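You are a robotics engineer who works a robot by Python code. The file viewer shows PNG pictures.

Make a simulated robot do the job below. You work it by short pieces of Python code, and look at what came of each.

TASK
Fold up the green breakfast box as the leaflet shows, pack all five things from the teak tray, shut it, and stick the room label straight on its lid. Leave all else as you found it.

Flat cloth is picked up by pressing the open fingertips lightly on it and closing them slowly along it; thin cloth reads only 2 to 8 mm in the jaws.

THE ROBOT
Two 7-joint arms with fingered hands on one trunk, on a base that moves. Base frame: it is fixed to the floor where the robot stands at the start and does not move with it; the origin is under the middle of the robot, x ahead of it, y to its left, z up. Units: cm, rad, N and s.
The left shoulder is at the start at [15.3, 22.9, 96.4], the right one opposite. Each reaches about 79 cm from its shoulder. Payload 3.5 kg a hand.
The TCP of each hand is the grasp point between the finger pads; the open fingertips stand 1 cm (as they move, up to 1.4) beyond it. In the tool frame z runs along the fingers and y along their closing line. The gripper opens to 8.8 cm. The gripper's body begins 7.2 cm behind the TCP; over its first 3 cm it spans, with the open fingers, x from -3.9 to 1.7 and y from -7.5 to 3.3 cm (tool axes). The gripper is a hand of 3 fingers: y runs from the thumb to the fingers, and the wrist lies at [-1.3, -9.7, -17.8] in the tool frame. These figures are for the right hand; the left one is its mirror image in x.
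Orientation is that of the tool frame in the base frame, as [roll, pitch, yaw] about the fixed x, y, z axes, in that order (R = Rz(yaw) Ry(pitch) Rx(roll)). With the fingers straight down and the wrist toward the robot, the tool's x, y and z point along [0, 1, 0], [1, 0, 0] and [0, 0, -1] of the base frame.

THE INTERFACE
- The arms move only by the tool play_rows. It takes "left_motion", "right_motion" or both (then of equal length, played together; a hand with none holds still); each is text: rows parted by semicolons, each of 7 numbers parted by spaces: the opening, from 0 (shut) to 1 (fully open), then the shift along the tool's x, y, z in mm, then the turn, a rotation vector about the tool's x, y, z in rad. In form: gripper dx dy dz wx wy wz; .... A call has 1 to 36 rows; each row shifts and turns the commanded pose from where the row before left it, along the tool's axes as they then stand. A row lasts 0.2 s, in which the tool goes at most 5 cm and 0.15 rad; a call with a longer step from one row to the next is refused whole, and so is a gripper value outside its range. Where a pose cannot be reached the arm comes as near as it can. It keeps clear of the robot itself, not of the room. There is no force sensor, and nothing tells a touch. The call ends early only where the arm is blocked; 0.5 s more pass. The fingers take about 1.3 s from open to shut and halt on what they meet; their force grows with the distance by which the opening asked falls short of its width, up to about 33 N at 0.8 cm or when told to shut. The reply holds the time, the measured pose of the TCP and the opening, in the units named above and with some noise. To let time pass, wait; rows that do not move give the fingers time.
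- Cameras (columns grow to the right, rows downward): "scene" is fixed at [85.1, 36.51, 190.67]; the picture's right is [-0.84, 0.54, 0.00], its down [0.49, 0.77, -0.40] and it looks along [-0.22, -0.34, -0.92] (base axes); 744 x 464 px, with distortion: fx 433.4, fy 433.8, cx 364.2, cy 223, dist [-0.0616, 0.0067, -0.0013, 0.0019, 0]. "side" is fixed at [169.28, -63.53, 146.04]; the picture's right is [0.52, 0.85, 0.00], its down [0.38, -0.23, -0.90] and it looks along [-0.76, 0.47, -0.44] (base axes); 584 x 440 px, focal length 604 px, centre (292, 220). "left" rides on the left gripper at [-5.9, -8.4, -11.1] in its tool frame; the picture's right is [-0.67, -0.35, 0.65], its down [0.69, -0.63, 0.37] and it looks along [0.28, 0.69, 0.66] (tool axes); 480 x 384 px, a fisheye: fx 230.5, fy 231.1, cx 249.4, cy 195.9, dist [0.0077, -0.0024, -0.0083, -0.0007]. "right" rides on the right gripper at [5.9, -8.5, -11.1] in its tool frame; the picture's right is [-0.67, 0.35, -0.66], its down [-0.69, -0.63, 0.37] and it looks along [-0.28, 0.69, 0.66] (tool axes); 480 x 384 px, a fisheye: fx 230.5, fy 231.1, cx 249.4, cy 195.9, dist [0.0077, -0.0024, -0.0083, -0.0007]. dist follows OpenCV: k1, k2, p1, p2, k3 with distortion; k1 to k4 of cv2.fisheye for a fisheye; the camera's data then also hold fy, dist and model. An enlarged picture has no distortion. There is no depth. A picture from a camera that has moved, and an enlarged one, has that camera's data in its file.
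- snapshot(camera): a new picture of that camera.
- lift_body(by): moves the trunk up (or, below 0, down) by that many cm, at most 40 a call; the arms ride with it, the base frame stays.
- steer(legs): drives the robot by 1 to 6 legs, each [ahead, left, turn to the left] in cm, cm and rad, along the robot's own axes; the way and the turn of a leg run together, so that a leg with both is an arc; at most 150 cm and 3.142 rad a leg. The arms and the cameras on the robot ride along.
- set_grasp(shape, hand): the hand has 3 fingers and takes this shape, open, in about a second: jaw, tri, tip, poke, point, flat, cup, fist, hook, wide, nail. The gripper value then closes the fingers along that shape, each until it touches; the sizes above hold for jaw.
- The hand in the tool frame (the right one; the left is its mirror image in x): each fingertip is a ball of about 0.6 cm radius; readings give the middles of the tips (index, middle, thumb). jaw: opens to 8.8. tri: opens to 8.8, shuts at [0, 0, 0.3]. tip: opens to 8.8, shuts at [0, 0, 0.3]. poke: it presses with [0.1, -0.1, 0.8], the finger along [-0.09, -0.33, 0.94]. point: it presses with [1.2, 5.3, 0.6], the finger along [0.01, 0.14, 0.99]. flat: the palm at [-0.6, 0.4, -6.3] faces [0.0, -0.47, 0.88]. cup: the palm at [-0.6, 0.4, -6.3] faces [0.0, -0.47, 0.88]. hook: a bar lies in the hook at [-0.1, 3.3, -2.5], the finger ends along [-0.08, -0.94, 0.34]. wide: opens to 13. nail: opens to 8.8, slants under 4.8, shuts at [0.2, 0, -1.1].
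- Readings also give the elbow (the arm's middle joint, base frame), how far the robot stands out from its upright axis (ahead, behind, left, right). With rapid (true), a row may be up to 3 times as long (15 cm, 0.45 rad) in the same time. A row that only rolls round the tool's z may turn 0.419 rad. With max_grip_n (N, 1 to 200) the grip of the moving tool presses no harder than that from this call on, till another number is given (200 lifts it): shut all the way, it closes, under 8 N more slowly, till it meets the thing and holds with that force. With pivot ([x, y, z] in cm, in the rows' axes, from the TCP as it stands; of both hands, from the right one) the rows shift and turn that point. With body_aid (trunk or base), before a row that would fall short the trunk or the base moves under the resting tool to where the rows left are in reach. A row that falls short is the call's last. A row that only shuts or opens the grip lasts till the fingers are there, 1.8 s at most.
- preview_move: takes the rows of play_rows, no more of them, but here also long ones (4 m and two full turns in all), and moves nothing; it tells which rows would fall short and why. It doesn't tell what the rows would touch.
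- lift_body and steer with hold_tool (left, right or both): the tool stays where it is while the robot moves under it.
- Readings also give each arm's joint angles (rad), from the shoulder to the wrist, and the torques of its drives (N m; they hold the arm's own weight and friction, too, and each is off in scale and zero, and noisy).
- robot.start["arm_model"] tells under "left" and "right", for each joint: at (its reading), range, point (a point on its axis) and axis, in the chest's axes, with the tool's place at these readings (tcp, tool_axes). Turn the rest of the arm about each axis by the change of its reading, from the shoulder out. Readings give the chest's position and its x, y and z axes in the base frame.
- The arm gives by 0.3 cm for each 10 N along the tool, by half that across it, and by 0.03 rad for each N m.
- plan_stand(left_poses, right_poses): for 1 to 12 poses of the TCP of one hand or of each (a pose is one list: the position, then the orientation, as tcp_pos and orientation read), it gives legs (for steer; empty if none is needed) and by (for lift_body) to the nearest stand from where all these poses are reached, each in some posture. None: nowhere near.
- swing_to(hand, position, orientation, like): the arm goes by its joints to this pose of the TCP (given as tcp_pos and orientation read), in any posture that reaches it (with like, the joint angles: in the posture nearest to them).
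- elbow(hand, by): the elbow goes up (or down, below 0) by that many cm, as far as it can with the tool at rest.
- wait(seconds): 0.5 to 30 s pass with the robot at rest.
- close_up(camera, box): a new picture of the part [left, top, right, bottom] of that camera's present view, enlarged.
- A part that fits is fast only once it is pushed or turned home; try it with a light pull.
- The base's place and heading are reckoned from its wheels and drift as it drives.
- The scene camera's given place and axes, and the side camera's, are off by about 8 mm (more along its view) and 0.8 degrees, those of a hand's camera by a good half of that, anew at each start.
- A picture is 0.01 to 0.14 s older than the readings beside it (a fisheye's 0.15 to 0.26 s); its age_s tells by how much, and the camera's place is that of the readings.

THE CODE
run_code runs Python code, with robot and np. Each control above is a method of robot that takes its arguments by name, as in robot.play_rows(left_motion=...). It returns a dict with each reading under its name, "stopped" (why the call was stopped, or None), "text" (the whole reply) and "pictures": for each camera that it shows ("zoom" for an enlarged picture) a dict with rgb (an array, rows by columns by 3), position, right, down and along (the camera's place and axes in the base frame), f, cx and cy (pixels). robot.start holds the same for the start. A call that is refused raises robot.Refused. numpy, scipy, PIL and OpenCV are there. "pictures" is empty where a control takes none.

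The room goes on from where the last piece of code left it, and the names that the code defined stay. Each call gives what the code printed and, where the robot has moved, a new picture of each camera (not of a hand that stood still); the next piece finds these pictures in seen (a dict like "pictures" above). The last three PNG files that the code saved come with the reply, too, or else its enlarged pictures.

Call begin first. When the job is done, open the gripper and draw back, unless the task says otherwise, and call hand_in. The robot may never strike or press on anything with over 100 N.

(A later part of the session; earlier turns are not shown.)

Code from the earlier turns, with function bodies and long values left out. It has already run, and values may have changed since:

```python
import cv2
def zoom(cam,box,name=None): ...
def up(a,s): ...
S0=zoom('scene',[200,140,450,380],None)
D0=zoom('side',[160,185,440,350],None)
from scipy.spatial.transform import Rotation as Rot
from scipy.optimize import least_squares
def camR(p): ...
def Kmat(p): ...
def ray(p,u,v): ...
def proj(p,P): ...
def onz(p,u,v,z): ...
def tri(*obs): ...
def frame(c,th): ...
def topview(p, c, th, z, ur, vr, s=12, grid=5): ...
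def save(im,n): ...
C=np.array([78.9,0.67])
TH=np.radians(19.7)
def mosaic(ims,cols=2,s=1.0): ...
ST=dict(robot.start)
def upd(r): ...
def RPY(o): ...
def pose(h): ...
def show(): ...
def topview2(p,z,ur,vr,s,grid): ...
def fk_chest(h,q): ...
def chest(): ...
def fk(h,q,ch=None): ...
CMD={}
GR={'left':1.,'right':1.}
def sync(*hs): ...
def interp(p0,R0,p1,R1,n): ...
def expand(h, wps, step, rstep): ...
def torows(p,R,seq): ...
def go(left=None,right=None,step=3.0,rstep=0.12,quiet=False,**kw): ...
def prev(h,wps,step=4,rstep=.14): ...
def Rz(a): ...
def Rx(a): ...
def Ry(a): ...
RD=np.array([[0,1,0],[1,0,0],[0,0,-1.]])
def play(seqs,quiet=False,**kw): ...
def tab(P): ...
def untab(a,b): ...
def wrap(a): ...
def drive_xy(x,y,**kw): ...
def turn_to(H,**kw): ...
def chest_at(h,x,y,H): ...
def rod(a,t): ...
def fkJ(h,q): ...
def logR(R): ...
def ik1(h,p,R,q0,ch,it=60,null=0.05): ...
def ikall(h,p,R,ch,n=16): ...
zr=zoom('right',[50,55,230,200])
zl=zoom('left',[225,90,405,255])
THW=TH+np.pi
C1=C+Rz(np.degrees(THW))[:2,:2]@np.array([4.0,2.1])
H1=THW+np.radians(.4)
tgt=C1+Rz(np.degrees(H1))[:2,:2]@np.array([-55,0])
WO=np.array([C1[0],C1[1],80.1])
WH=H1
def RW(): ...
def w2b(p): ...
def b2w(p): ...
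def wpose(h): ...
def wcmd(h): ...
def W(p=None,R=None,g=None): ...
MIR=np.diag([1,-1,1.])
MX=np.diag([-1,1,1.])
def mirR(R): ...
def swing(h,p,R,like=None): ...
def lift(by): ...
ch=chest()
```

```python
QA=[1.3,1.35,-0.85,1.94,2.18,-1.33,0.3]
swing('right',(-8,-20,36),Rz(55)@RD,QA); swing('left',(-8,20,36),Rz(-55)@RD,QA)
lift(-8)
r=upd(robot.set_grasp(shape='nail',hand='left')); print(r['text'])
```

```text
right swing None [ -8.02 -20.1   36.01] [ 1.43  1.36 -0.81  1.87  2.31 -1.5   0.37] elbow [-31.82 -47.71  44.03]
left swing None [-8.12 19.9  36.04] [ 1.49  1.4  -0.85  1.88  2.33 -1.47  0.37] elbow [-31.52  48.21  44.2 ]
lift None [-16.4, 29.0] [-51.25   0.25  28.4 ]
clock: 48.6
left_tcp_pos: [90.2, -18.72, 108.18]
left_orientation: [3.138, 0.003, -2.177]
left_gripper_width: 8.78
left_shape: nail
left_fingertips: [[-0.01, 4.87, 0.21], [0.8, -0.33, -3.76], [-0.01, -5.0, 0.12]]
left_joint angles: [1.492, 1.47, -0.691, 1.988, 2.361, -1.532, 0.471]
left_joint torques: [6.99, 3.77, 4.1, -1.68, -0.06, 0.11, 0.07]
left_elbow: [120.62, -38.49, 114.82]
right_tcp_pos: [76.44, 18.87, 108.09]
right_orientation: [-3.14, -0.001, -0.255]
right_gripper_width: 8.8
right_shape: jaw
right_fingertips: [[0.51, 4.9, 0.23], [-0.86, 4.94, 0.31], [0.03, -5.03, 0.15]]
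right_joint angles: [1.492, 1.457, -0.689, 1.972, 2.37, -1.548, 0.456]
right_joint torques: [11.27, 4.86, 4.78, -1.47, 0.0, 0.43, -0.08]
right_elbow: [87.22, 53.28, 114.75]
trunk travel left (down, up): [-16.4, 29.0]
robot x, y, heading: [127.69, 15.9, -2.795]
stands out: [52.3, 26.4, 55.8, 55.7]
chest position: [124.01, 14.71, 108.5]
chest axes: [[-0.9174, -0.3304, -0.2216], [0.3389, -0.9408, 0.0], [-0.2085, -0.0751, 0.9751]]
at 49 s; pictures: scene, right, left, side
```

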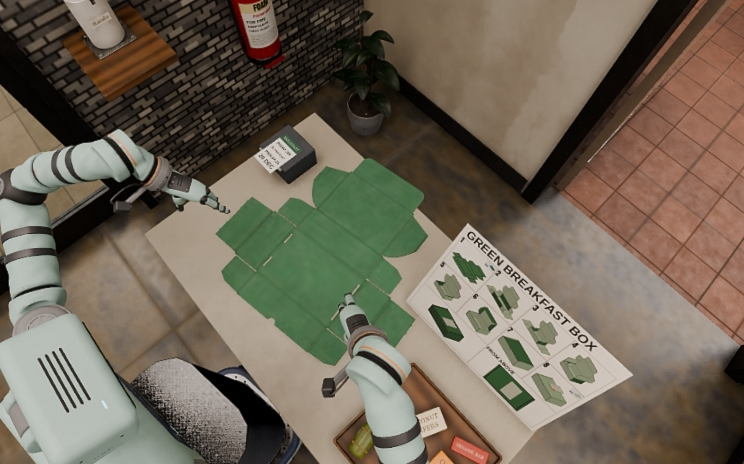

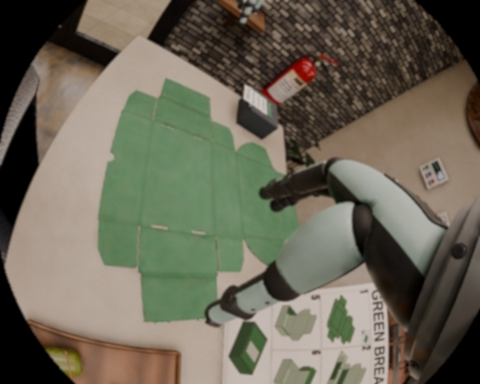

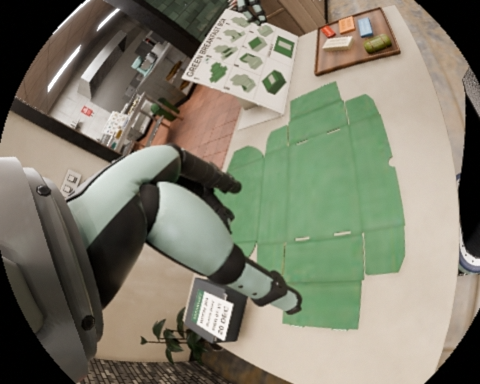

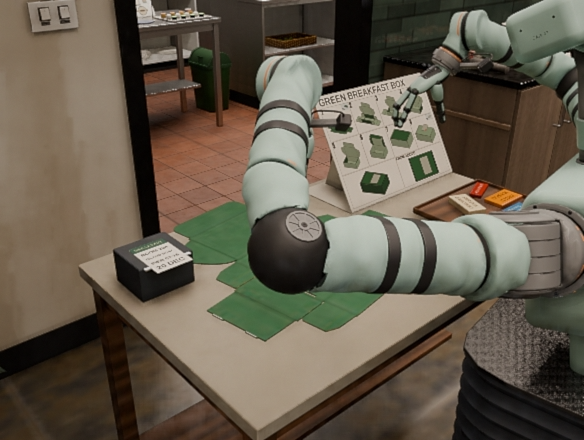

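```python
ST0=robot.start
MOUNT={}
for h in('left','right'):
    p0=np.array(ST0[h+'_tcp_pos']);R0=RPY(ST0[h+'_orientation']);c=ST0['pictures'][h]
    MOUNT[h]=(R0.T@(c['position']-p0),camR(c)@R0); print(h,MOUNT[h][0],MOUNT[h][1].round(3).tolist())
def camnow(cam):
    c={k:v for k,v in ST0['pictures'][cam].items() if k!='rgb'}
    if cam in MOUNT:
        p,R=pose(cam); A=MOUNT[cam][1]@R.T; c.update(position=p+R@MOUNT[cam][0],right=A[0],down=A[1],along=A[2])
    return c
FIX={}   # corrected fixed-camera poses in the odometry frame
SZ={'scene':(744,464),'side':(584,440),'left':(480,384),'right':(480,384)}
def fixp(cam,p):
    if cam in FIX:
        p=dict(p); p.update(FIX[cam])
    return p
def look(cam,Pw,size=20):
    c=fixp(cam,camnow(cam)); P=w2b(Pw); uv=proj(c,P)[0]; d=np.linalg.norm(P-c['position']); s=size/2/d*c['f']
    w,hh=SZ[cam]; sx=s*(w/hh if cam in('scene','side') else 1)
    b=[uv[0]-sx,uv[1]-s,uv[0]+sx,uv[1]+s]
    for i,m in((0,w),(1,hh)):
        if b[i]<0: b[i+2]-=b[i]; b[i]=0
        if b[i+2]>m: b[i]-=b[i+2]-m; b[i+2]=m
        b[i]=max(b[i],0)
    p=zoom(cam,[int(round(x)) for x in b]); p['cam']=cam
    return fixp(cam,p)
def grasp(h,shape):
    r=upd(robot.set_grasp(shape=shape,hand=h)); GR[h]=1.; print(h,shape,ST[h+'_fingertips'],ST[h+'_gripper_width'])
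grasp('right','nail')
go(right=W((-16,-2,20),Rz(10)@RD),left=W((-8,22,14),Rz(-70)@Ry(-20)@RD))
ims=[]
for g in(1,.55,.45,.3,.15,0):
    go(right=W(g=g),quiet=True); print(g,ST['right_gripper_width'],ST['right_fingertips'])
    ims.append(look('left',wpose('right')[0]+[0,0,3],16)['rgb'])
save(mosaic(ims,3),'a.png')
```

```text
left [ -5.69  -8.46 -10.95] [[-0.671, -0.35, 0.654], [0.685, -0.63, 0.366], [0.284, 0.694, 0.662]]
right [  5.98  -8.45 -11.13] [[-0.671, 0.347, -0.655], [-0.684, -0.629, 0.368], [-0.285, 0.695, 0.66]]
right nail [[-0.01, 4.89, 0.15], [-0.79, -0.29, -3.78], [0.03, -5.03, 0.15]] 8.8
NOTE ["left joints allow a turn about the tool's z of: [1.047, -0.524]", "right joints allow a turn about the tool's z of: [1.222, -2.269]"]
left at [ 91.02 -20.5   93.95] err [ 0.1   0.07 -0.15] rot [-0.003, -0.008, -0.0] w 8.78 t 51.7
right at [ 90.07   4.73 100.17] err [-0.11  0.01  0.07] rot [0.005, -0.0, -0.004] w 8.8 t 51.7
NOTE ["right joints allow a turn about the tool's z of: [1.222, -2.269]"]
1 8.8 [[-0.01, 4.89, 0.15], [-0.67, -0.35, -3.88], [0.03, -5.03, 0.15]]
NOTE ["right joints allow a turn about the tool's z of: [1.222, -2.269]"]
0.55 4.9 [[0.08, 2.99, -1.01], [-0.72, -0.3, -3.98], [0.01, -3.08, -1.16]]
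NOTE ["right joints allow a turn about the tool's z of: [1.222, -2.269]"]
0.45 3.99 [[0.09, 2.48, -0.94], [-0.72, -0.3, -3.98], [0.12, -2.57, -1.14]]
NOTE ["right joints allow a turn about the tool's z of: [1.222, -2.269]"]
0.3 2.74 [[0.22, 1.91, -1.06], [-0.81, -0.19, -4.03], [0.08, -2.02, -1.22]]
NOTE ["right joints allow a turn about the tool's z of: [1.222, -2.269]"]
0.15 1.38 [[0.35, 1.01, -1.17], [-0.68, -0.31, -3.99], [0.19, -1.18, -1.3]]
NOTE ["right joints allow a turn about the tool's z of: [1.222, -2.269]"]
0 0.0 [[0.31, 0.3, -1.06], [-0.68, -0.31, -3.99], [0.2, -0.51, -1.22]]
at 59 s; pictures: scene, right, left, side, a.png
```

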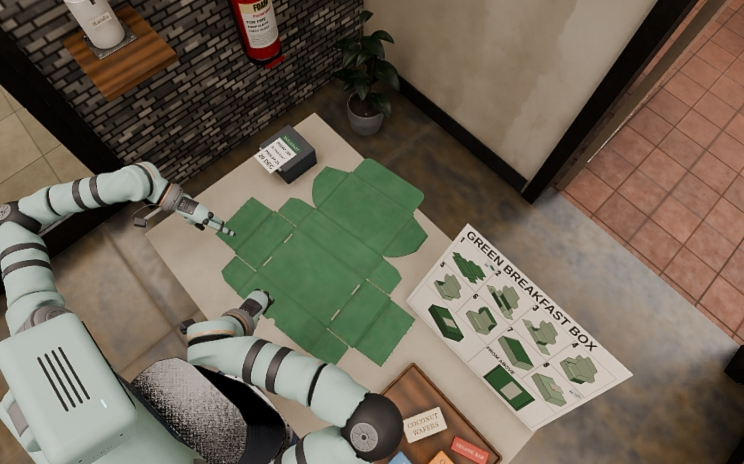

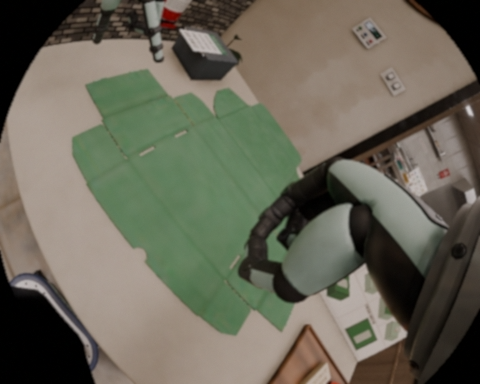

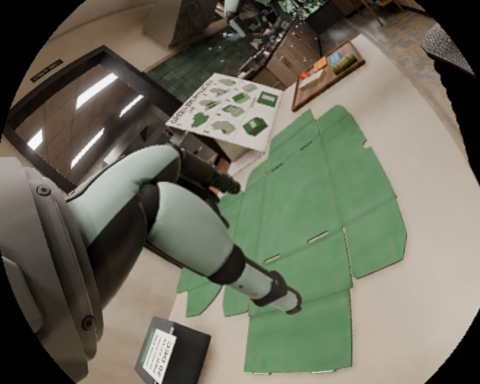

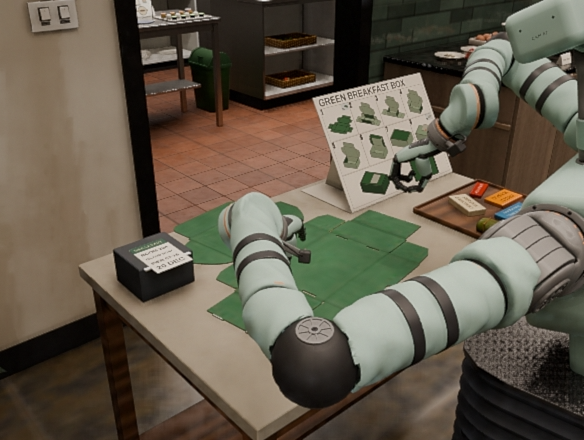

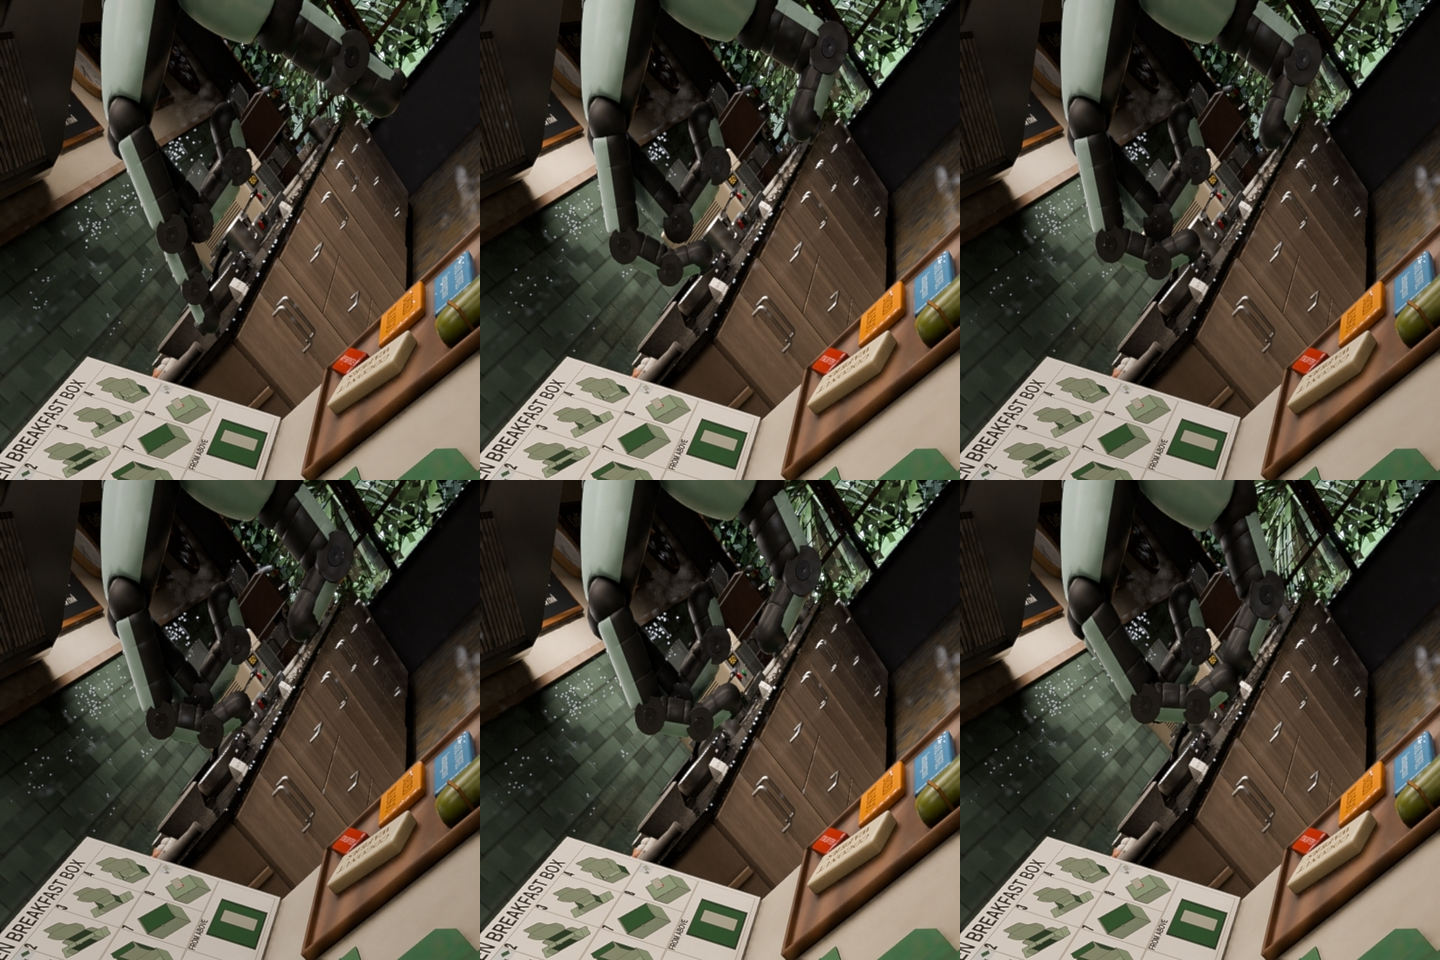

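```python
def odd_lines(r): return [l for l in r['text'].split('\n') if l.split(':')[0] not in robot.start and l.strip() and 'allow a turn' not in l]
def play(seqs,quiet=False,**kw):
    n=max(len(s) for s in seqs.values())
    seqs={h:s+[s[-1]]*(n-len(s)) for h,s in seqs.items()}
    for i in range(0,n,36):
        a={h+'_motion':torows(*CMD[h],s[i:i+36]) for h,s in seqs.items()}
        r=upd(robot.play_rows(**a,**kw))
        for h,s in seqs.items():
            e=s[i:i+36][-1]; CMD[h]=(e[0],e[1]); GR[h]=e[2]
        if odd_lines(r): print('NOTE',odd_lines(r))
        if r['stopped'] or 'out of reach' in r['text']:
            print('STOPPED',r['stopped']); sync(*seqs.keys()); wshow(); raise RuntimeError('stopped')
    if not quiet:
        for h in seqs: rep(h)
    return r
def tips(h):
    p,R=wpose(h); return p+np.array(ST[h+'_fingertips'])@R.T
def rep(h):
    p,R=wpose(h); pc,Rc=wcmd(h)
    print(h,'at',p,'err',p-pc,'rot',np.round(logR(R@Rc.T),3).tolist(),'w',ST[h+'_gripper_width'],'tips',np.round(tips(h),2).tolist(),'q',np.array(ST[h+'_joint angles']))
def wshow():
    for h in('left','right'): rep(h); print('   elbow',b2w(ST[h+'_elbow']))
ims=[];NA={}
for g in(0,.3,.5,1):
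    go(right=W(g=g),quiet=True); z=zoom('side',[372,135,452,200]); ims.append(z['rgb']); NA[g]=(z,pose('right'),np.array(ST['right_fingertips']))
save(mosaic(ims,2,1.3),'a.png')
```

```text
at 67 s; pictures: scene, right, side, a.png
```

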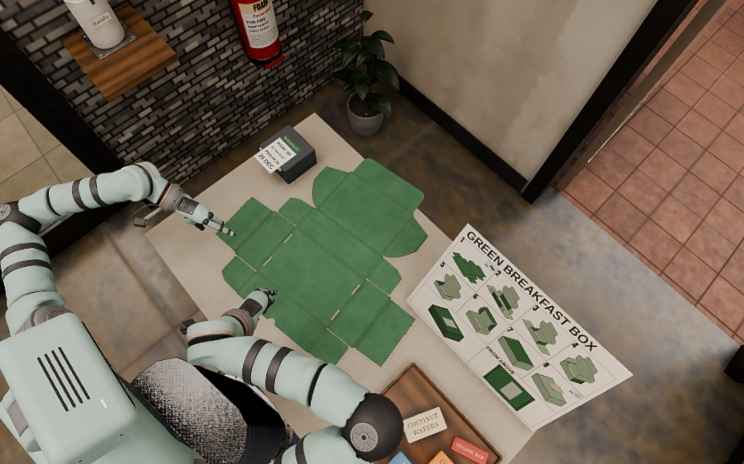

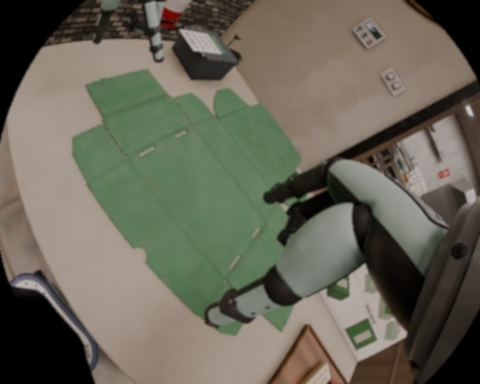

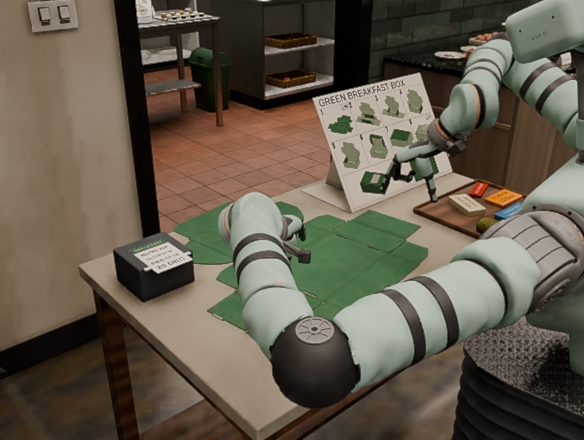

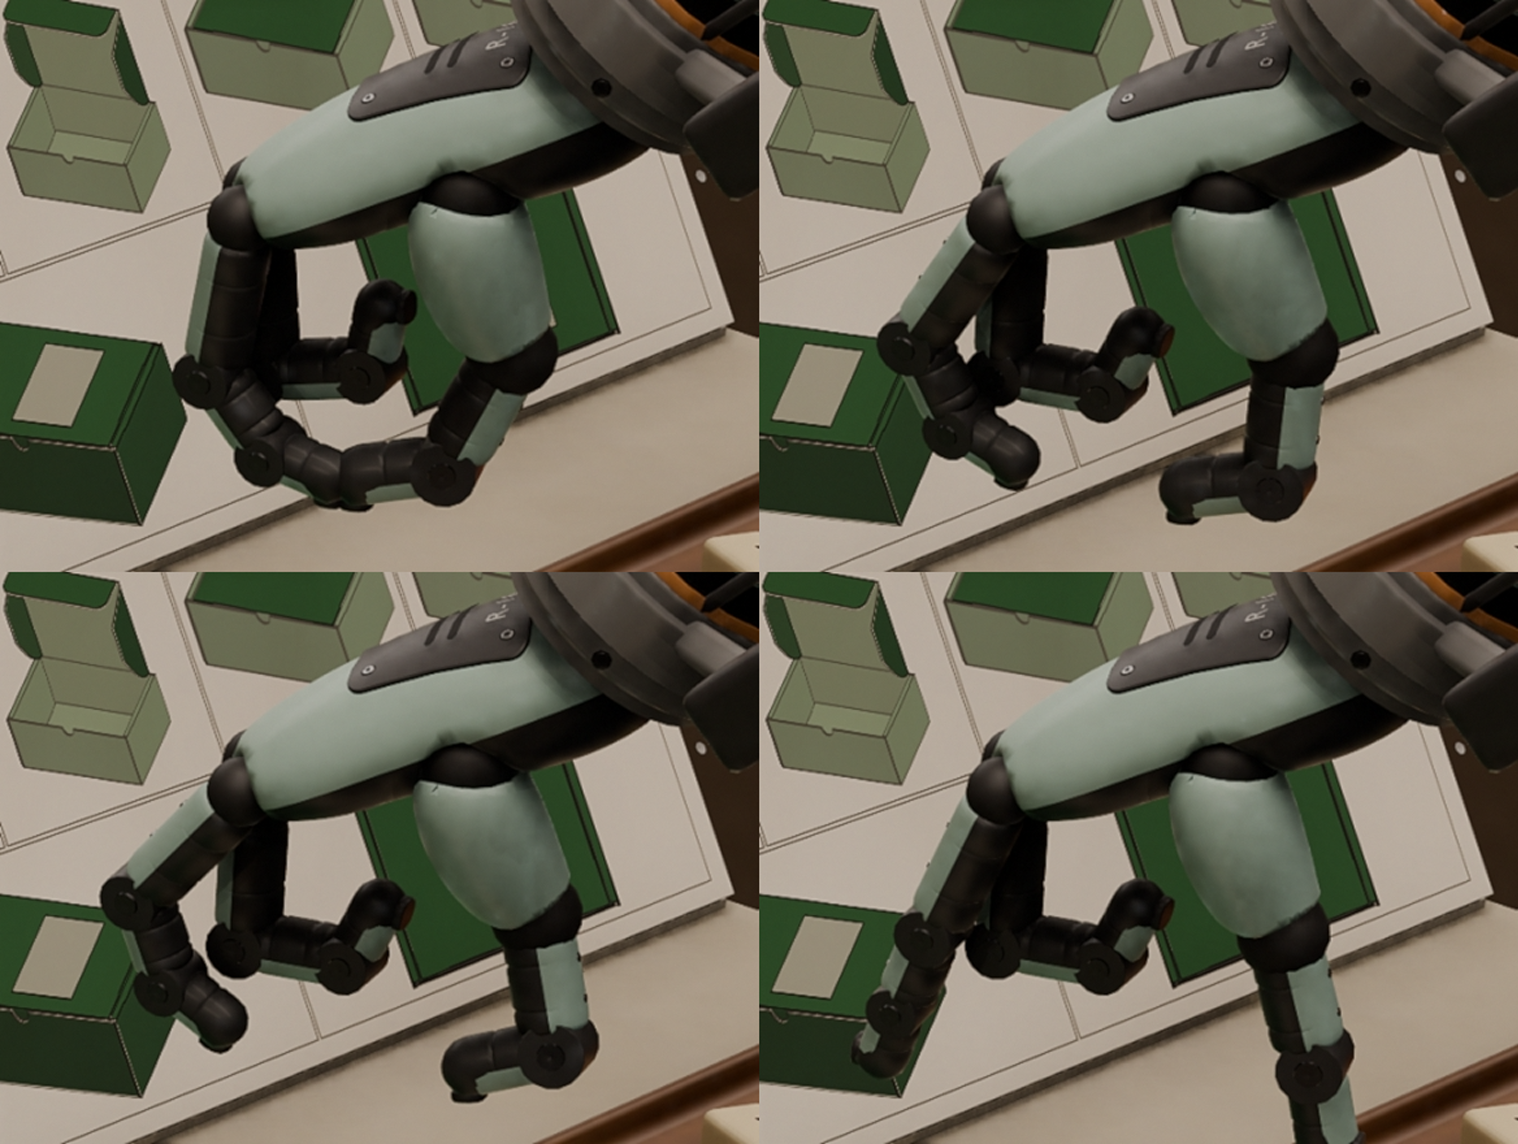

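```python
grasp('right','jaw'); grasp('left','jaw')
def snap(cam):
    r=robot.snapshot(camera=cam); p=list(r['pictures'].values())[0]; p['cam']=cam
    for k,v in r.items():
        if k!='pictures' and k in ST0: ST[k]=v
    return p
VIEWS=[]
poses=[((-8,-18,22),Rz(45)@RD),((-2,-16,14),Rz(70)@RD),((2,-14,26),Rz(80)@Ry(10)@RD),((-10,-14,12),Rz(30)@Rx(-15)@RD),((-4,-20,24),Rz(15)@Ry(15)@RD),((-6,-22,16),Rz(60)@Ry(-15)@RD)]
for p,R in poses:
    pl_=(p[0],-p[1],p[2])
    go(right=W(p,R),left=W(pl_,mirR(R)),quiet=True); upd(robot.wait(seconds=0.5))
    for h in('left','right'):
        s=snap(h); VIEWS.append((h,s,pose(h)))
wshow()
def tv(p,z=0.2,ur=(-25,42),vr=(-36,36),s=10,grid=5): return topview(p,WO[:2],WH,WO[2]+z,ur,vr,s,grid)
save(mosaic([tv(v[1],s=5) for v in VIEWS],4),'a.png')
```

```text
right jaw [[0.49, 5.04, 0.23], [-0.82, 4.46, 0.33], [-0.05, -5.08, 0.05]] 7.79
left jaw [[-0.48, 5.0, 0.2], [0.72, 4.2, 0.44], [-0.01, -5.0, 0.12]] 8.34
left at [-5.92 22.04 16.  ] err [0.08 0.04 0.  ] rot [0.004, 0.006, -0.004] w 8.57 tips [[-3.91, 17.56, 17.07], [-2.77, 18.31, 16.99], [-8.32, 26.21, 14.62]] q [ 0.94  1.57 -0.6   2.05  2.23 -0.88 -0.21]
   elbow [-34.82  52.36  29.61]
right at [ -5.87 -22.16  15.93] err [ 0.13 -0.16 -0.07] rot [0.004, 0.007, -0.005] w 8.09 tips [[-3.8, -17.66, 17.02], [-2.54, -18.43, 16.88], [-8.31, -26.4, 14.57]] q [ 0.99  1.58 -0.67  2.04  2.26 -0.85 -0.25]
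   elbow [-35.33 -51.66  30.36]
at 86 s; pictures: scene, right, left, side, a.png
```

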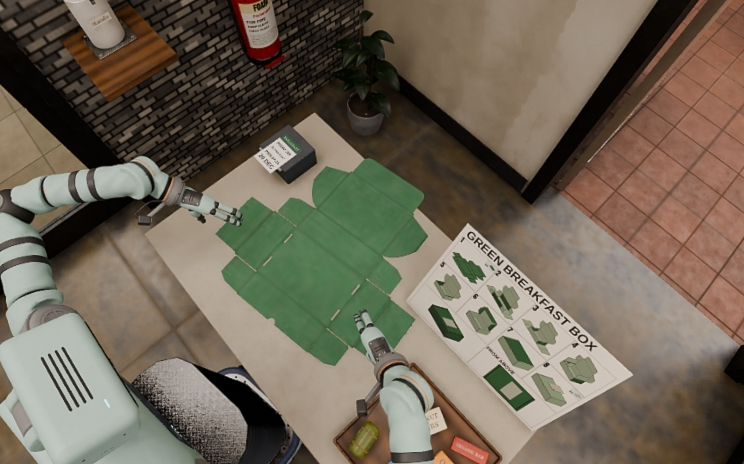

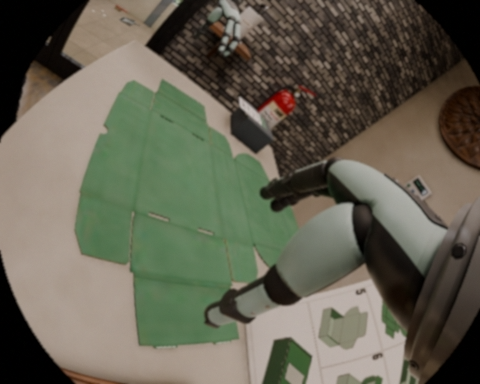

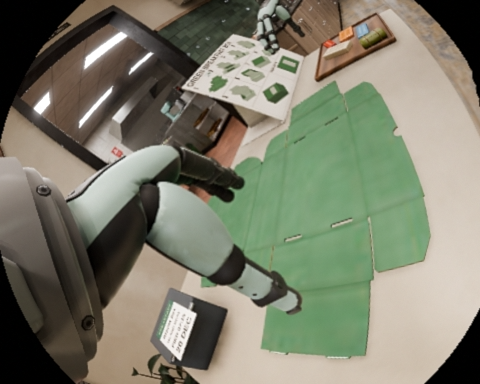

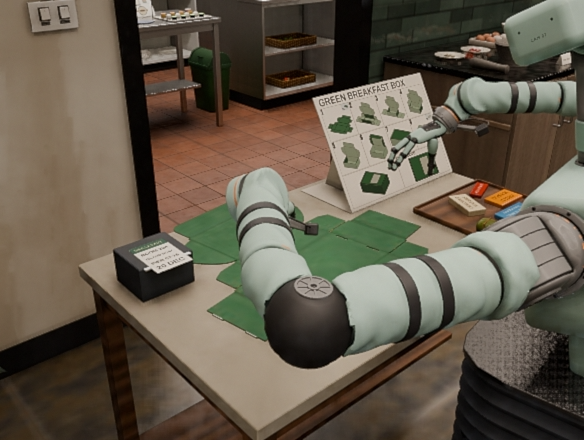

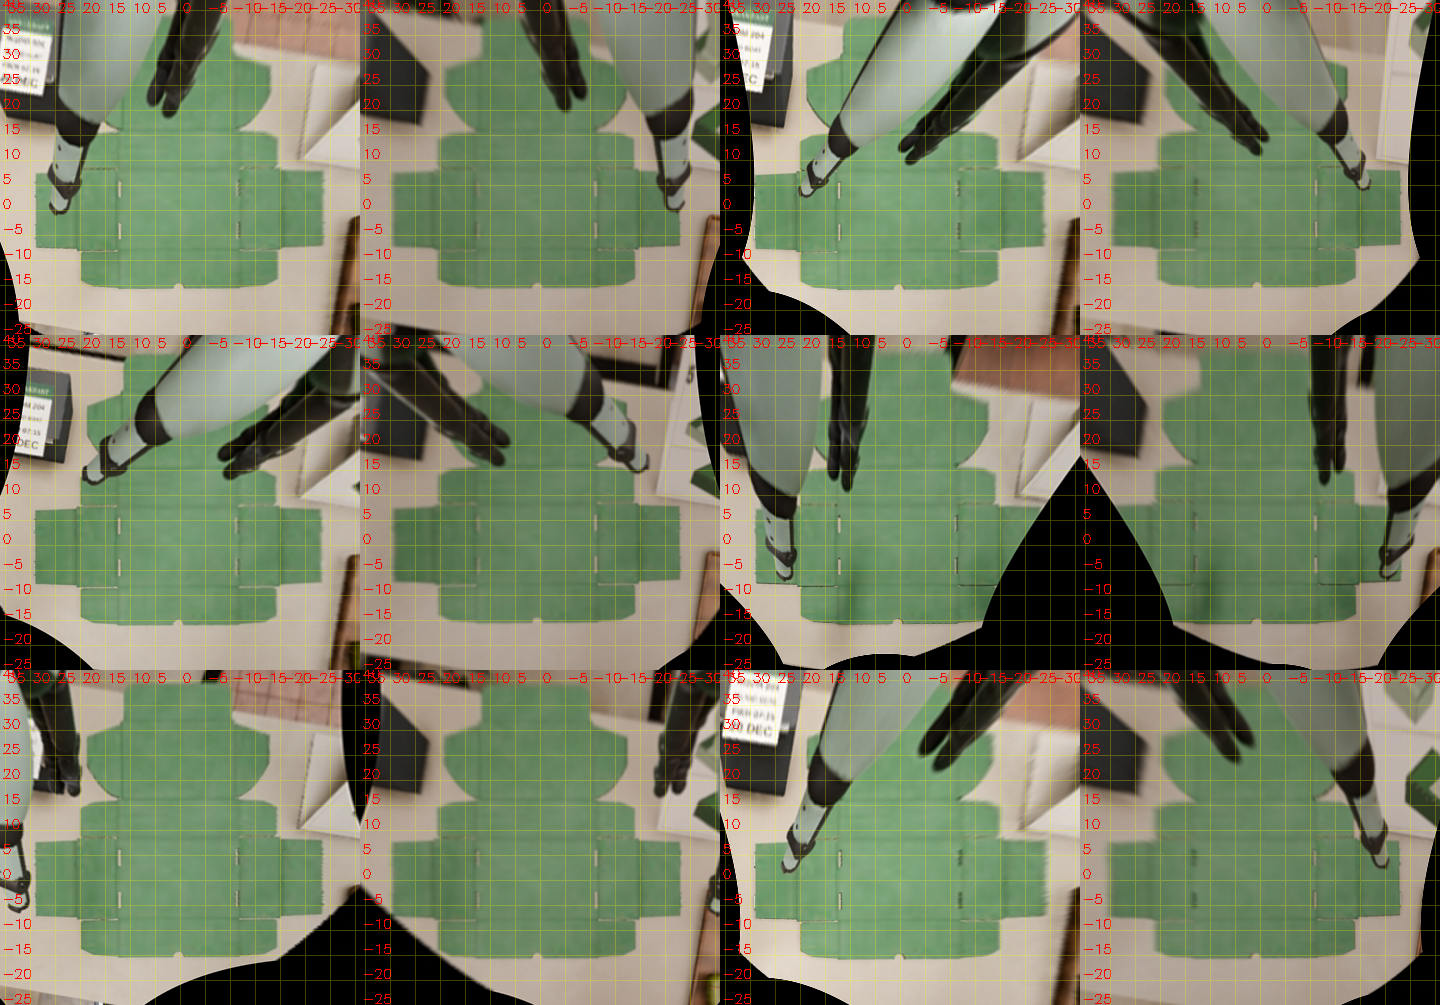

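```python
def green(im):
    f=im.astype(np.float32); return np.clip((f[...,1]-f[...,0])/(f.sum(-1)/3+20)*4+0.3,0,1)
# reference: scene close-up in the old frame, turned to W
s=12; UR=(-22,44); VR=(-36,36)
ref=topview(S0,C,THW,80.9,UR,VR,s,0); gref=green(ref)
feat=[(-7.5,28.5),(7.1,28.5),(-7.5,-28.5),(7.1,-28.5),(-15,18.5),(-15,-18.5),(-15.5,0),(14.3,18.5),(14.3,-18.5),(-8.3,20),(-8.3,-20),(8,20),(8,-20),(16,13),(16,-13),(27.8,18),(27.8,-18),(30.6,11),(30.6,-11),(37.5,10),(37.5,-10)]
def px(X,Y): return (VR[1]-Y)*s,(UR[1]-X)*s
def match(p,c,th,z,rad=2.6,srch=2.0):
    im=topview(p,c,th,z,UR,VR,s,0); g=green(im); out={}
    dark=(im.astype(int).sum(-1)<110)
    for k,(X,Y) in enumerate(feat):
        x,y=map(lambda t:int(round(t)),px(X,Y)); r=int(rad*s); R=r+int(srch*s)
        T=cv2.GaussianBlur(gref,(0,0),2)[y-r:y+r+1,x-r:x+r+1]; I=cv2.GaussianBlur(g,(0,0),1)[y-R:y+R+1,x-R:x+R+1]
        if I.shape!=(2*R+1,2*R+1) or dark[y-R:y+R+1,x-R:x+R+1].mean()>.02: continue
        m=cv2.matchTemplate(I,T,cv2.TM_CCOEFF_NORMED); _,v,_,(i,j)=cv2.minMaxLoc(m)
        if v<.95 or min(i,j)<1 or max(i,j)>m.shape[0]-2: continue
        di=.5*(m[j,i-1]-m[j,i+1])/(m[j,i-1]-2*m[j,i]+m[j,i+1]); dj=.5*(m[j-1,i]-m[j+1,i])/(m[j-1,i]-2*m[j,i]+m[j+1,i])
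        xx=x+i+di-(R-r); yy=y+j+dj-(R-r); Xw=UR[1]-yy/s; Yw=VR[1]-xx/s
        P=np.array([c[0],c[1],z])+Rz(np.degrees(th))@np.array([Xw,Yw,0]); out[k]=proj(p,P)[0]
    return out
OBS=[]
for h,p,ps in VIEWS:
    m=match(p,WO[:2],WH,80.3); OBS.append((h,p,ps,m)); print(h,len(m),end='; ')
for nm,p in(('scene',S0),('side',D0)):
    m=match(p,C,THW,80.9); OBS.append((nm,p,None,m)); print(nm,len(m))
F0=np.array([[UR[1]-round(px(X,Y)[1])/s,VR[1]-round(px(X,Y)[0])/s] for X,Y in feat])
def adj(p,dt,dr,Rt=np.eye(3)):
    A=camR(p)@Rot.from_rotvec(Rt@dr).as_matrix().T; q=dict(p); q.update(position=np.array(p['position'])+Rt@dt,right=A[0],down=A[1],along=A[2]); return q
def planar(p,x):
    Rr=Rz(np.degrees(x[2])); A=camR(p)@Rr.T; q=dict(p); q.update(position=Rr@(np.array(p['position'])-[C[0],C[1],0])+[C[0]+x[0],C[1]+x[1],0],right=A[0],down=A[1],along=A[2]); return q
def unpack(x): return dict(left=x[0:6],right=x[6:12],scene=x[12:18],side=x[18:24],odo=x[24:27],z=x[27],F=x[28:28+2*len(feat)].reshape(-1,2),pv=x[28+2*len(feat):].reshape(-1,6))
def res(x):
    u=unpack(x); out=[]; P=w2b(np.c_[u['F'],np.full(len(feat),u['z'])])
    for i,(h,p,ps,m) in enumerate(OBS):
        if ps is not None: q=adj(adj(p,u[h][:3],u[h][3:],ps[1]),u['pv'][i,:3],u['pv'][i,3:])
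        else: q=planar(adj(p,u[h][:3],u[h][3:]),u['odo'])
        ks=list(m); 
        if ks: out.append(((proj(q,P[ks])-np.array([m[k] for k in ks]))/(.6 if ps is not None else .6)).ravel())
    for h in('left','right'): out+= [u[h][:3]/.3,u[h][3:]/.005]
    for h in('scene','side'): out+= [u[h][:3]/.6,u[h][3:]/.009]
    out+=[(u['pv'][:,:3]/.06).ravel(),(u['pv'][:,3:]/.0015).ravel()]
    return np.concatenate(out)
x0=np.r_[np.zeros(24),WO[0]-C[0],WO[1]-C[1],WH-THW,.2,F0.ravel(),np.zeros(6*len(VIEWS))]
sol=least_squares(res,x0,loss='soft_l1'); U=unpack(sol.x)
for k in('left','right','scene','side','odo','z'): print(k,np.round(U[k],4).tolist())
print('rms',np.sqrt(np.mean(sol.fun**2)))
A=np.c_[F0,np.ones(len(F0))]; M=np.linalg.lstsq(A,U['F'],rcond=None)[0]; print(np.round(M,4).tolist(),np.abs(A@M-U['F']).max())
```

```text
left 14; right 15; left 12; right 11; left 11; right 12; left 8; right 10; left 16; right 18; left 11; right 11; scene 14
side 15
left [0.2714, -0.1768, 0.0365, 0.0041, 0.001, -0.0021]
right [0.366, 0.088, 0.051, 0.0003, -0.0055, -0.0007]
scene [-0.1297, 0.0717, -0.6953, 0.0023, 0.0084, -0.0017]
side [0.1297, -0.0717, -0.0151, 0.0016, -0.0004, 0.0002]
odo [-1.8989, -4.7202, 0.0147]
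z 0.2547
rms 0.3708226413597024
[[1.0077, -0.0264], [-0.0089, 1.0083], [0.3252, 0.9099]] 6.649215690355122
at 86 s; pictures: none, as the robot has not moved
```

```python
cnt=np.array([sum(k in o[3] for o in OBS) for k in range(len(feat))]); ok=cnt>=4; print(cnt)
M=np.linalg.lstsq(A[ok],U['F'][ok],rcond=None)[0]; print(np.round(M,4).tolist(),np.abs(A[ok]@M-U['F'][ok]).max())
for nm,p in(('scene',S0),('side',D0)):
    q=planar(adj(p,U[nm][:3],U[nm][3:]),U['odo']); FIX[nm]={k:q[k] for k in('position','right','down','along')}
HE={h:U[h].copy() for h in('left','right')}
def fixp(cam,p):
    if p.get('fixed'): return p
    if cam in FIX: p=dict(p); p.update(FIX[cam])
    else:
        Rt=camR(p).T@MOUNT[cam][1]; p=adj(p,HE[cam][:3],HE[cam][3:],Rt)
    p['fixed']=True; p['cam']=cam; return p
# centre of the blank in the reference picture: X=-0.12, Y=0.03
c=np.array([-.12,.03,1])@M; dth=np.arctan2(M[0,1]-M[1,0],M[0,0]+M[1,1]); print(c,np.degrees(dth))
WO=w2b([c[0],c[1],U['z']-0.2]); WH=WH+dth; print(WO,WH)
ims=[tv(fixp('scene',S0),ur=(-20,41),vr=(-32,32),s=22)]
save(ims[0],'a.png')
```

```text
[10 10  6  9 11 10 14  9  8 12 13 10 11  8  8  6  6  7  5  5  0]
[[1.0007, 0.0093], [-0.0068, 0.9976], [0.3176, 0.9478]] 0.08386304977684489
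[0.2  0.98] 0.4612109735966983
[75.99 -3.64 80.15] 3.500453483276244
at 86 s; pictures: a.png
```

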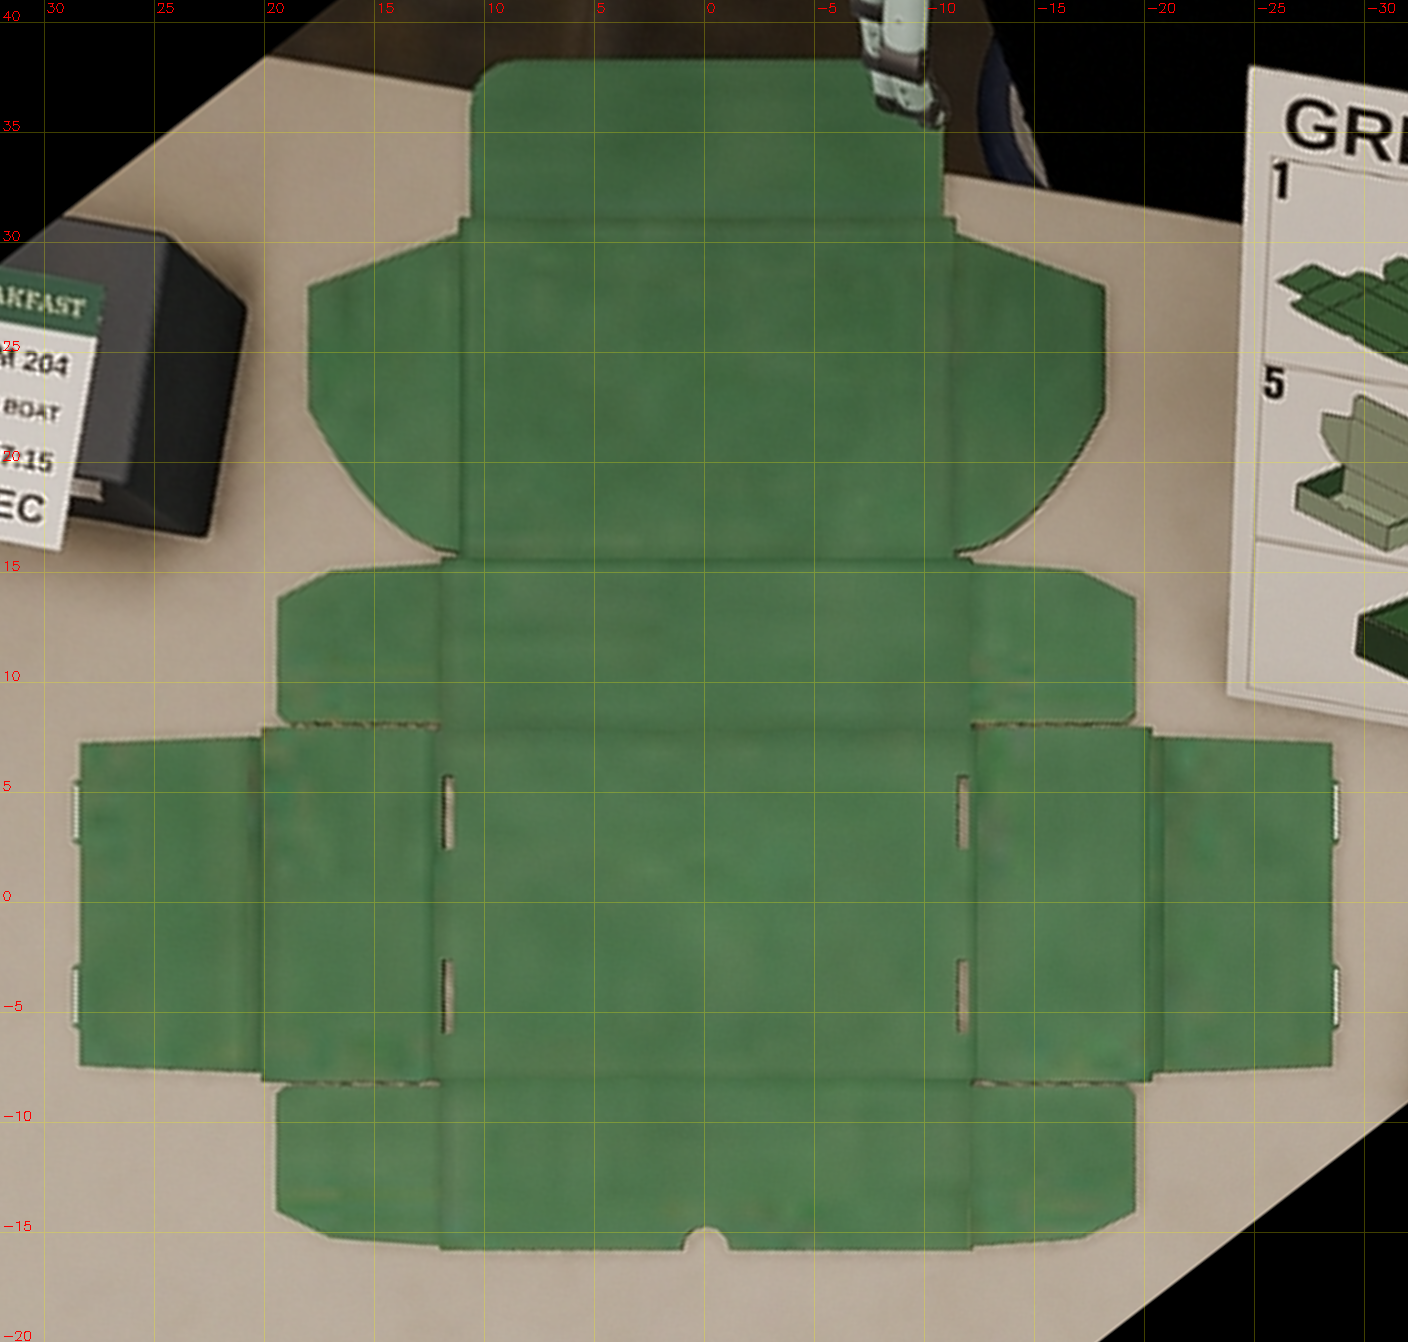

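```python
WO=w2b([-.13,-.11,0])
TT=0.2
def mirY(P): return [(x,-y) for x,y in P]
def mirX(P): return [(-x,y) for x,y in P]
ear=[(8.15,12.05),(8.15,19.1),(8.5,19.5),(13.9,19.5),(15.15,17.1),(15.45,12.05)]
dust=[(16.05,11.15),(16.3,12.5),(17.2,13.9),(18.6,15.3),(20.3,16.6),(22.55,18.1),(28.1,18.1),(30.45,11.15)]
# name: parent, hinge point, hinge axis (positive = folds up/inward), polygon
PAN={'base':(None,None,None,[(-7.91,-12.3),(7.91,-12.3),(7.91,12.3),(-7.91,12.3)]),
'f':('base',(-7.91,0),(0,1,0),[(-7.91,-12.05),(-15.64,-12.05),(-15.64,-1.05),(-14.9,-.7),(-14.6,0),(-14.9,.7),(-15.64,1.05),(-15.64,12.05),(-7.91,12.05)]),
'b':('base',(7.91,0),(0,-1,0),[(7.91,-12.05),(15.68,-12.05),(15.68,12.05),(7.91,12.05)]),
'l':('b',(15.68,0),(0,-1,0),[(15.68,-11.15),(31.18,-11.25),(31.18,11.25),(15.68,11.15)]),
't':('l',(31.18,0),(0,-1,0),[(31.18,-10.75),(36.45,-10.75),(37.86,-10.16),(38.45,-8.75),(38.45,8.75),(37.86,10.16),(36.45,10.75),(31.18,10.75)])}
for S,sg in(('L',1),('R',-1)):
    m=(lambda P:P) if sg>0 else mirY; ax=(sg,0,0)
    PAN['eb'+S]=('b',(0,sg*12.05),ax,m(ear)); PAN['ef'+S]=('f',(0,sg*12.05),ax,m(mirX(ear))); PAN['d'+S]=('l',(0,sg*11.15),ax,m(dust))
    PAN['s'+S]=('base',(0,sg*12.3),ax,m([(-8.02,12.3),(-8.02,20.23),(8.02,20.23),(8.02,12.3)]))
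    PAN['p'+S]=('s'+S,(0,sg*20.23),ax,m([(-7.6,20.23),(-7.6,20.75),(7.6,20.75),(7.6,20.23)]))
    PAN['i'+S]=('p'+S,(0,sg*20.75),ax,m([(-7.6,20.75),(-7.33,28.48),(-5.55,28.48),(-5.5,28.8),(-2.8,28.8),(-2.75,28.48),(2.75,28.48),(2.8,28.8),(5.5,28.8),(5.55,28.48),(7.33,28.48),(7.6,20.75)]))
BX={k:0. for k in PAN}; BX.update(x=0.,y=0.,yaw=0.)
def panT(k,B=None):
    B=B or BX; par,hp,ax,_=PAN[k]
    if par is None: return Rz(B['yaw']),np.array([B['x'],B['y'],0])
    R0,t0=panT(par,B); R=rod(np.array(ax,float),np.radians(B[k])); h=np.array([hp[0],hp[1],TT/2])
    return R0@R,R0@(h-R@h)+t0
def pp(k,x,y,z=TT/2,B=None,**ch):
    B=dict(B or BX,**ch); R,t=panT(k,B); return R@np.array([x,y,z])+t
def ppoly(k,B=None,z=TT/2):
    R,t=panT(k,B); return np.array([[x,y,z] for x,y in PAN[k][3]])@R.T+t
def upright(p,Pw,size,n=640,upv=(0,0,1)):
    # a virtual pinhole view from the same place, aimed at Pw and upright
    o=np.array(p['position'],float); a=w2b(Pw)-o; d=np.linalg.norm(a); a/=d
    uv=RW()@np.array(upv,float)
    if abs(a@uv)>.93: uv=RW()@np.array([1.,0,0])
    r=np.cross(a,uv); r/=np.linalg.norm(r); dn=np.cross(a,r); f=n*d/size
    q=dict(position=o,right=r,down=dn,along=a,f=f,cx=(n-1)/2,cy=(n-1)/2,fixed=True,cam=p.get('cam'))
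    u,v=np.meshgrid(np.arange(n),np.arange(n)); D=a+((u.ravel()-q['cx'])/f)[:,None]*r+((v.ravel()-q['cy'])/f)[:,None]*dn
    m=proj(p,o+D*30).astype(np.float32); m[(D@camR(p)[2])<0.02]=-10
    q['rgb']=cv2.remap(p['rgb'],m[:,0].reshape(n,n),m[:,1].reshape(n,n),cv2.INTER_CUBIC); return q
def drawpoly(im,p,Pw,col,closed=True):
    Pw=np.array(Pw,float); 
    if closed: Pw=np.vstack([Pw,Pw[:1]])
    Q=np.vstack([np.linspace(a,b,8) for a,b in zip(Pw[:-1],Pw[1:])]); Qb=w2b(Q)
    okk=((Qb-p['position'])@camR(p)[2])>1; uv=np.clip(proj(p,Qb),-5000,5000)
    for i in range(len(uv)-1):
        if okk[i] and okk[i+1]: cv2.line(im,tuple((uv[i]*16).astype(int).tolist()),tuple((uv[i+1]*16).astype(int).tolist()),col,1,cv2.LINE_AA,4)
def ov(p,keys=None,B=None,al=.6,pts=None):
    im=p['rgb'].copy(); o=im.copy()
    for k in (PAN if keys is None else keys): drawpoly(o,p,ppoly(k,B),(255,60,255))
    for P_ in (pts if pts is not None else []):
        uv=np.clip(proj(p,w2b(P_))[0],-5000,5000); cv2.drawMarker(o,(int(round(uv[0])),int(round(uv[1]))),(255,255,0),cv2.MARKER_CROSS,9,1)
    return cv2.addWeighted(im,1-al,o,al,0)
ims=[]
for g in(0,.3,.5):
    z,(p,R),ft=NA[g]; z=fixp('side',z); sc=50
    Y,Z=np.meshgrid(np.arange(7,-7,-1/sc),np.arange(-7,2,1/sc))
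    m=proj(z,p+np.stack([np.full(Y.size,.15),Y.ravel(),Z.ravel()],1)@R.T).astype(np.float32)
    im=cv2.remap(z['rgb'],m[:,0].reshape(Y.shape),m[:,1].reshape(Y.shape),cv2.INTER_CUBIC); im=np.clip((im/255.)**.6*255,0,255).astype(np.uint8)
    for t in ft: cv2.circle(im,(int((7-t[1])*sc),int((t[2]+7)*sc)),30,(255,0,0),1)
    cv2.line(im,(0,7*sc),(14*sc,7*sc),(0,0,255),1); cv2.line(im,(7*sc,0),(7*sc,9*sc),(0,0,255),1); ims.append(im)
save(mosaic(ims,2),'a.png')
```

```text
at 86 s; pictures: a.png
```

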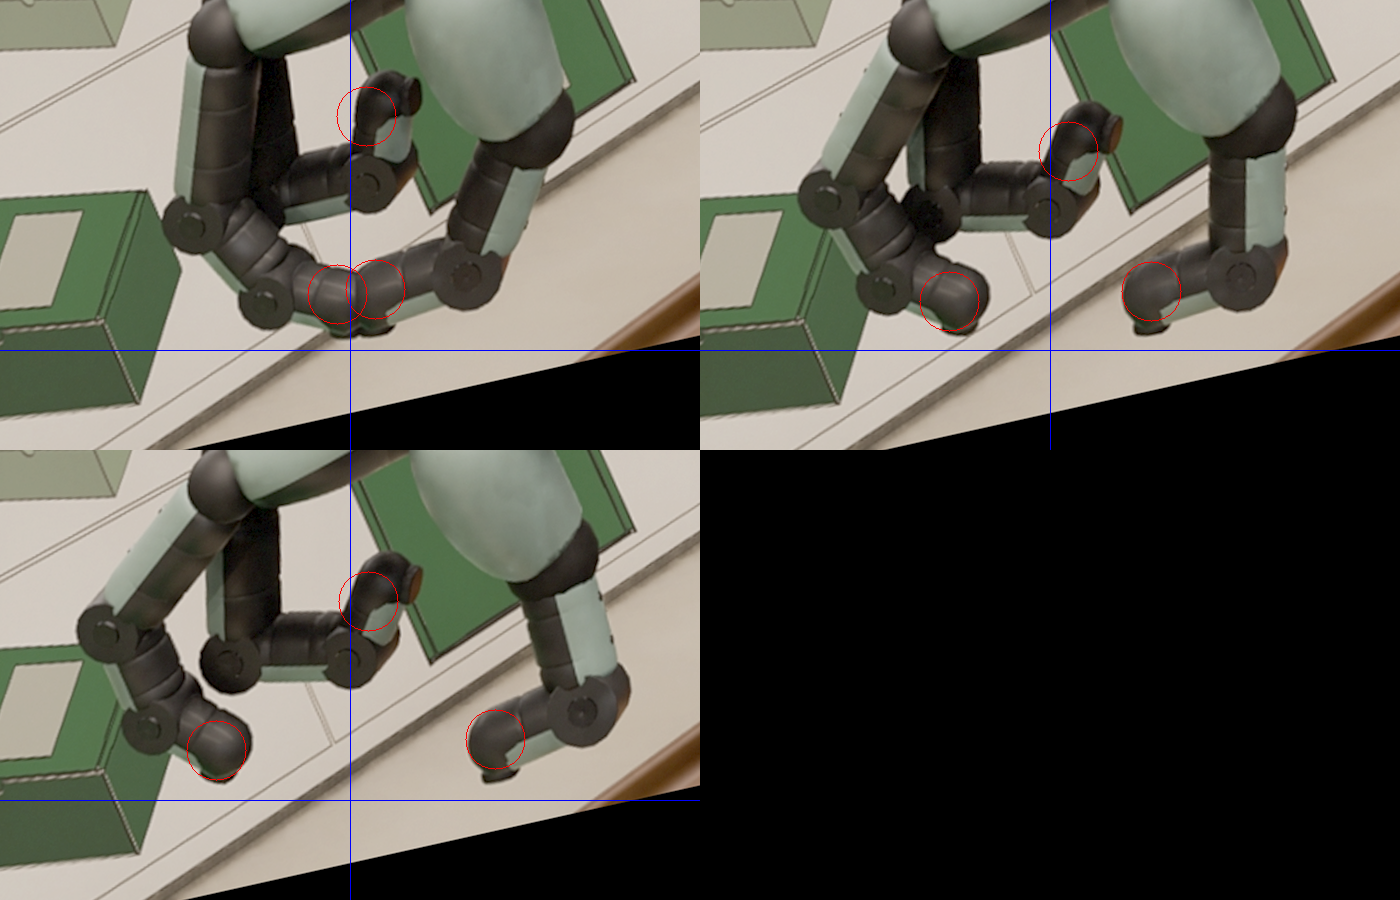

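```python
RL90=Rz(-80)@RD
go(left=[W((3,5,10),RL90,1),W((3,5,2.2))],right=W((-12,-16,14),Rz(30)@RD),step=2.5)
def probe(h,dz,n,wait=0):
    for i in range(n):
        p,R=wcmd(h); go(**{h:W(p+[0,0,dz])},quiet=True); pm=wpose(h)[0]
        print(round(p[2]+dz,2),'meas',round(pm[2],2),'tipz',tips(h)[:,2],'tipy',np.array(ST[h+'_fingertips'])[:,1],'tq',np.array(ST[h+'_joint torques']))
probe('left',-.2,6)
```

```text
left at [2.85 5.14 1.76] err [-0.15  0.14 -0.44] rot [0.005, 0.004, 0.001] w 8.57 tips [[3.25, 0.14, 1.53], [4.58, 0.47, 1.48], [1.97, 10.07, 1.66]] q [ 1.31  0.74 -0.98  1.4   1.96 -1.25 -0.27]
right at [-11.86 -16.37  13.84] err [ 0.14 -0.37 -0.16] rot [0.0, -0.001, -0.003] w 8.09 tips [[-7.73, -13.44, 13.61], [-7.05, -14.75, 13.5], [-16.24, -18.94, 13.78]] q [ 1.39  1.42 -0.96  2.43  1.59 -1.36  1.31]
2.0 meas 1.62 tipz [1.39 1.34 1.52] tipy [ 5.   4.9 -5. ] tq [10.62  4.65  4.35  1.28  0.1   0.17  0.07]
1.8 meas 1.42 tipz [1.19 1.14 1.32] tipy [ 5.   4.9 -5. ] tq [10.79  3.99  4.44  1.    0.15  0.1   0.07]
1.6 meas 1.42 tipz [1.19 1.14 1.32] tipy [ 5.   4.9 -5. ] tq [10.71  4.    4.42  1.    0.14  0.13  0.08]
1.4 meas 1.03 tipz [0.8  0.75 0.93] tipy [ 5.   4.9 -5. ] tq [ 9.92  3.94  3.94  0.77 -0.09  0.03  0.04]
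1.2 meas 0.98 tipz [0.76 0.7  0.87] tipy [ 5.    4.98 -5.  ] tq [ 8.88  3.3   3.15  0.79 -0.14 -0.13  0.04]
1.0 meas 1.06 tipz [0.87 0.82 0.92] tipy [ 5.    4.98 -5.  ] tq [ 7.9   3.53  2.43  1.01 -0.21 -0.29  0.  ]
at 94 s; pictures: scene, right, left, side
```

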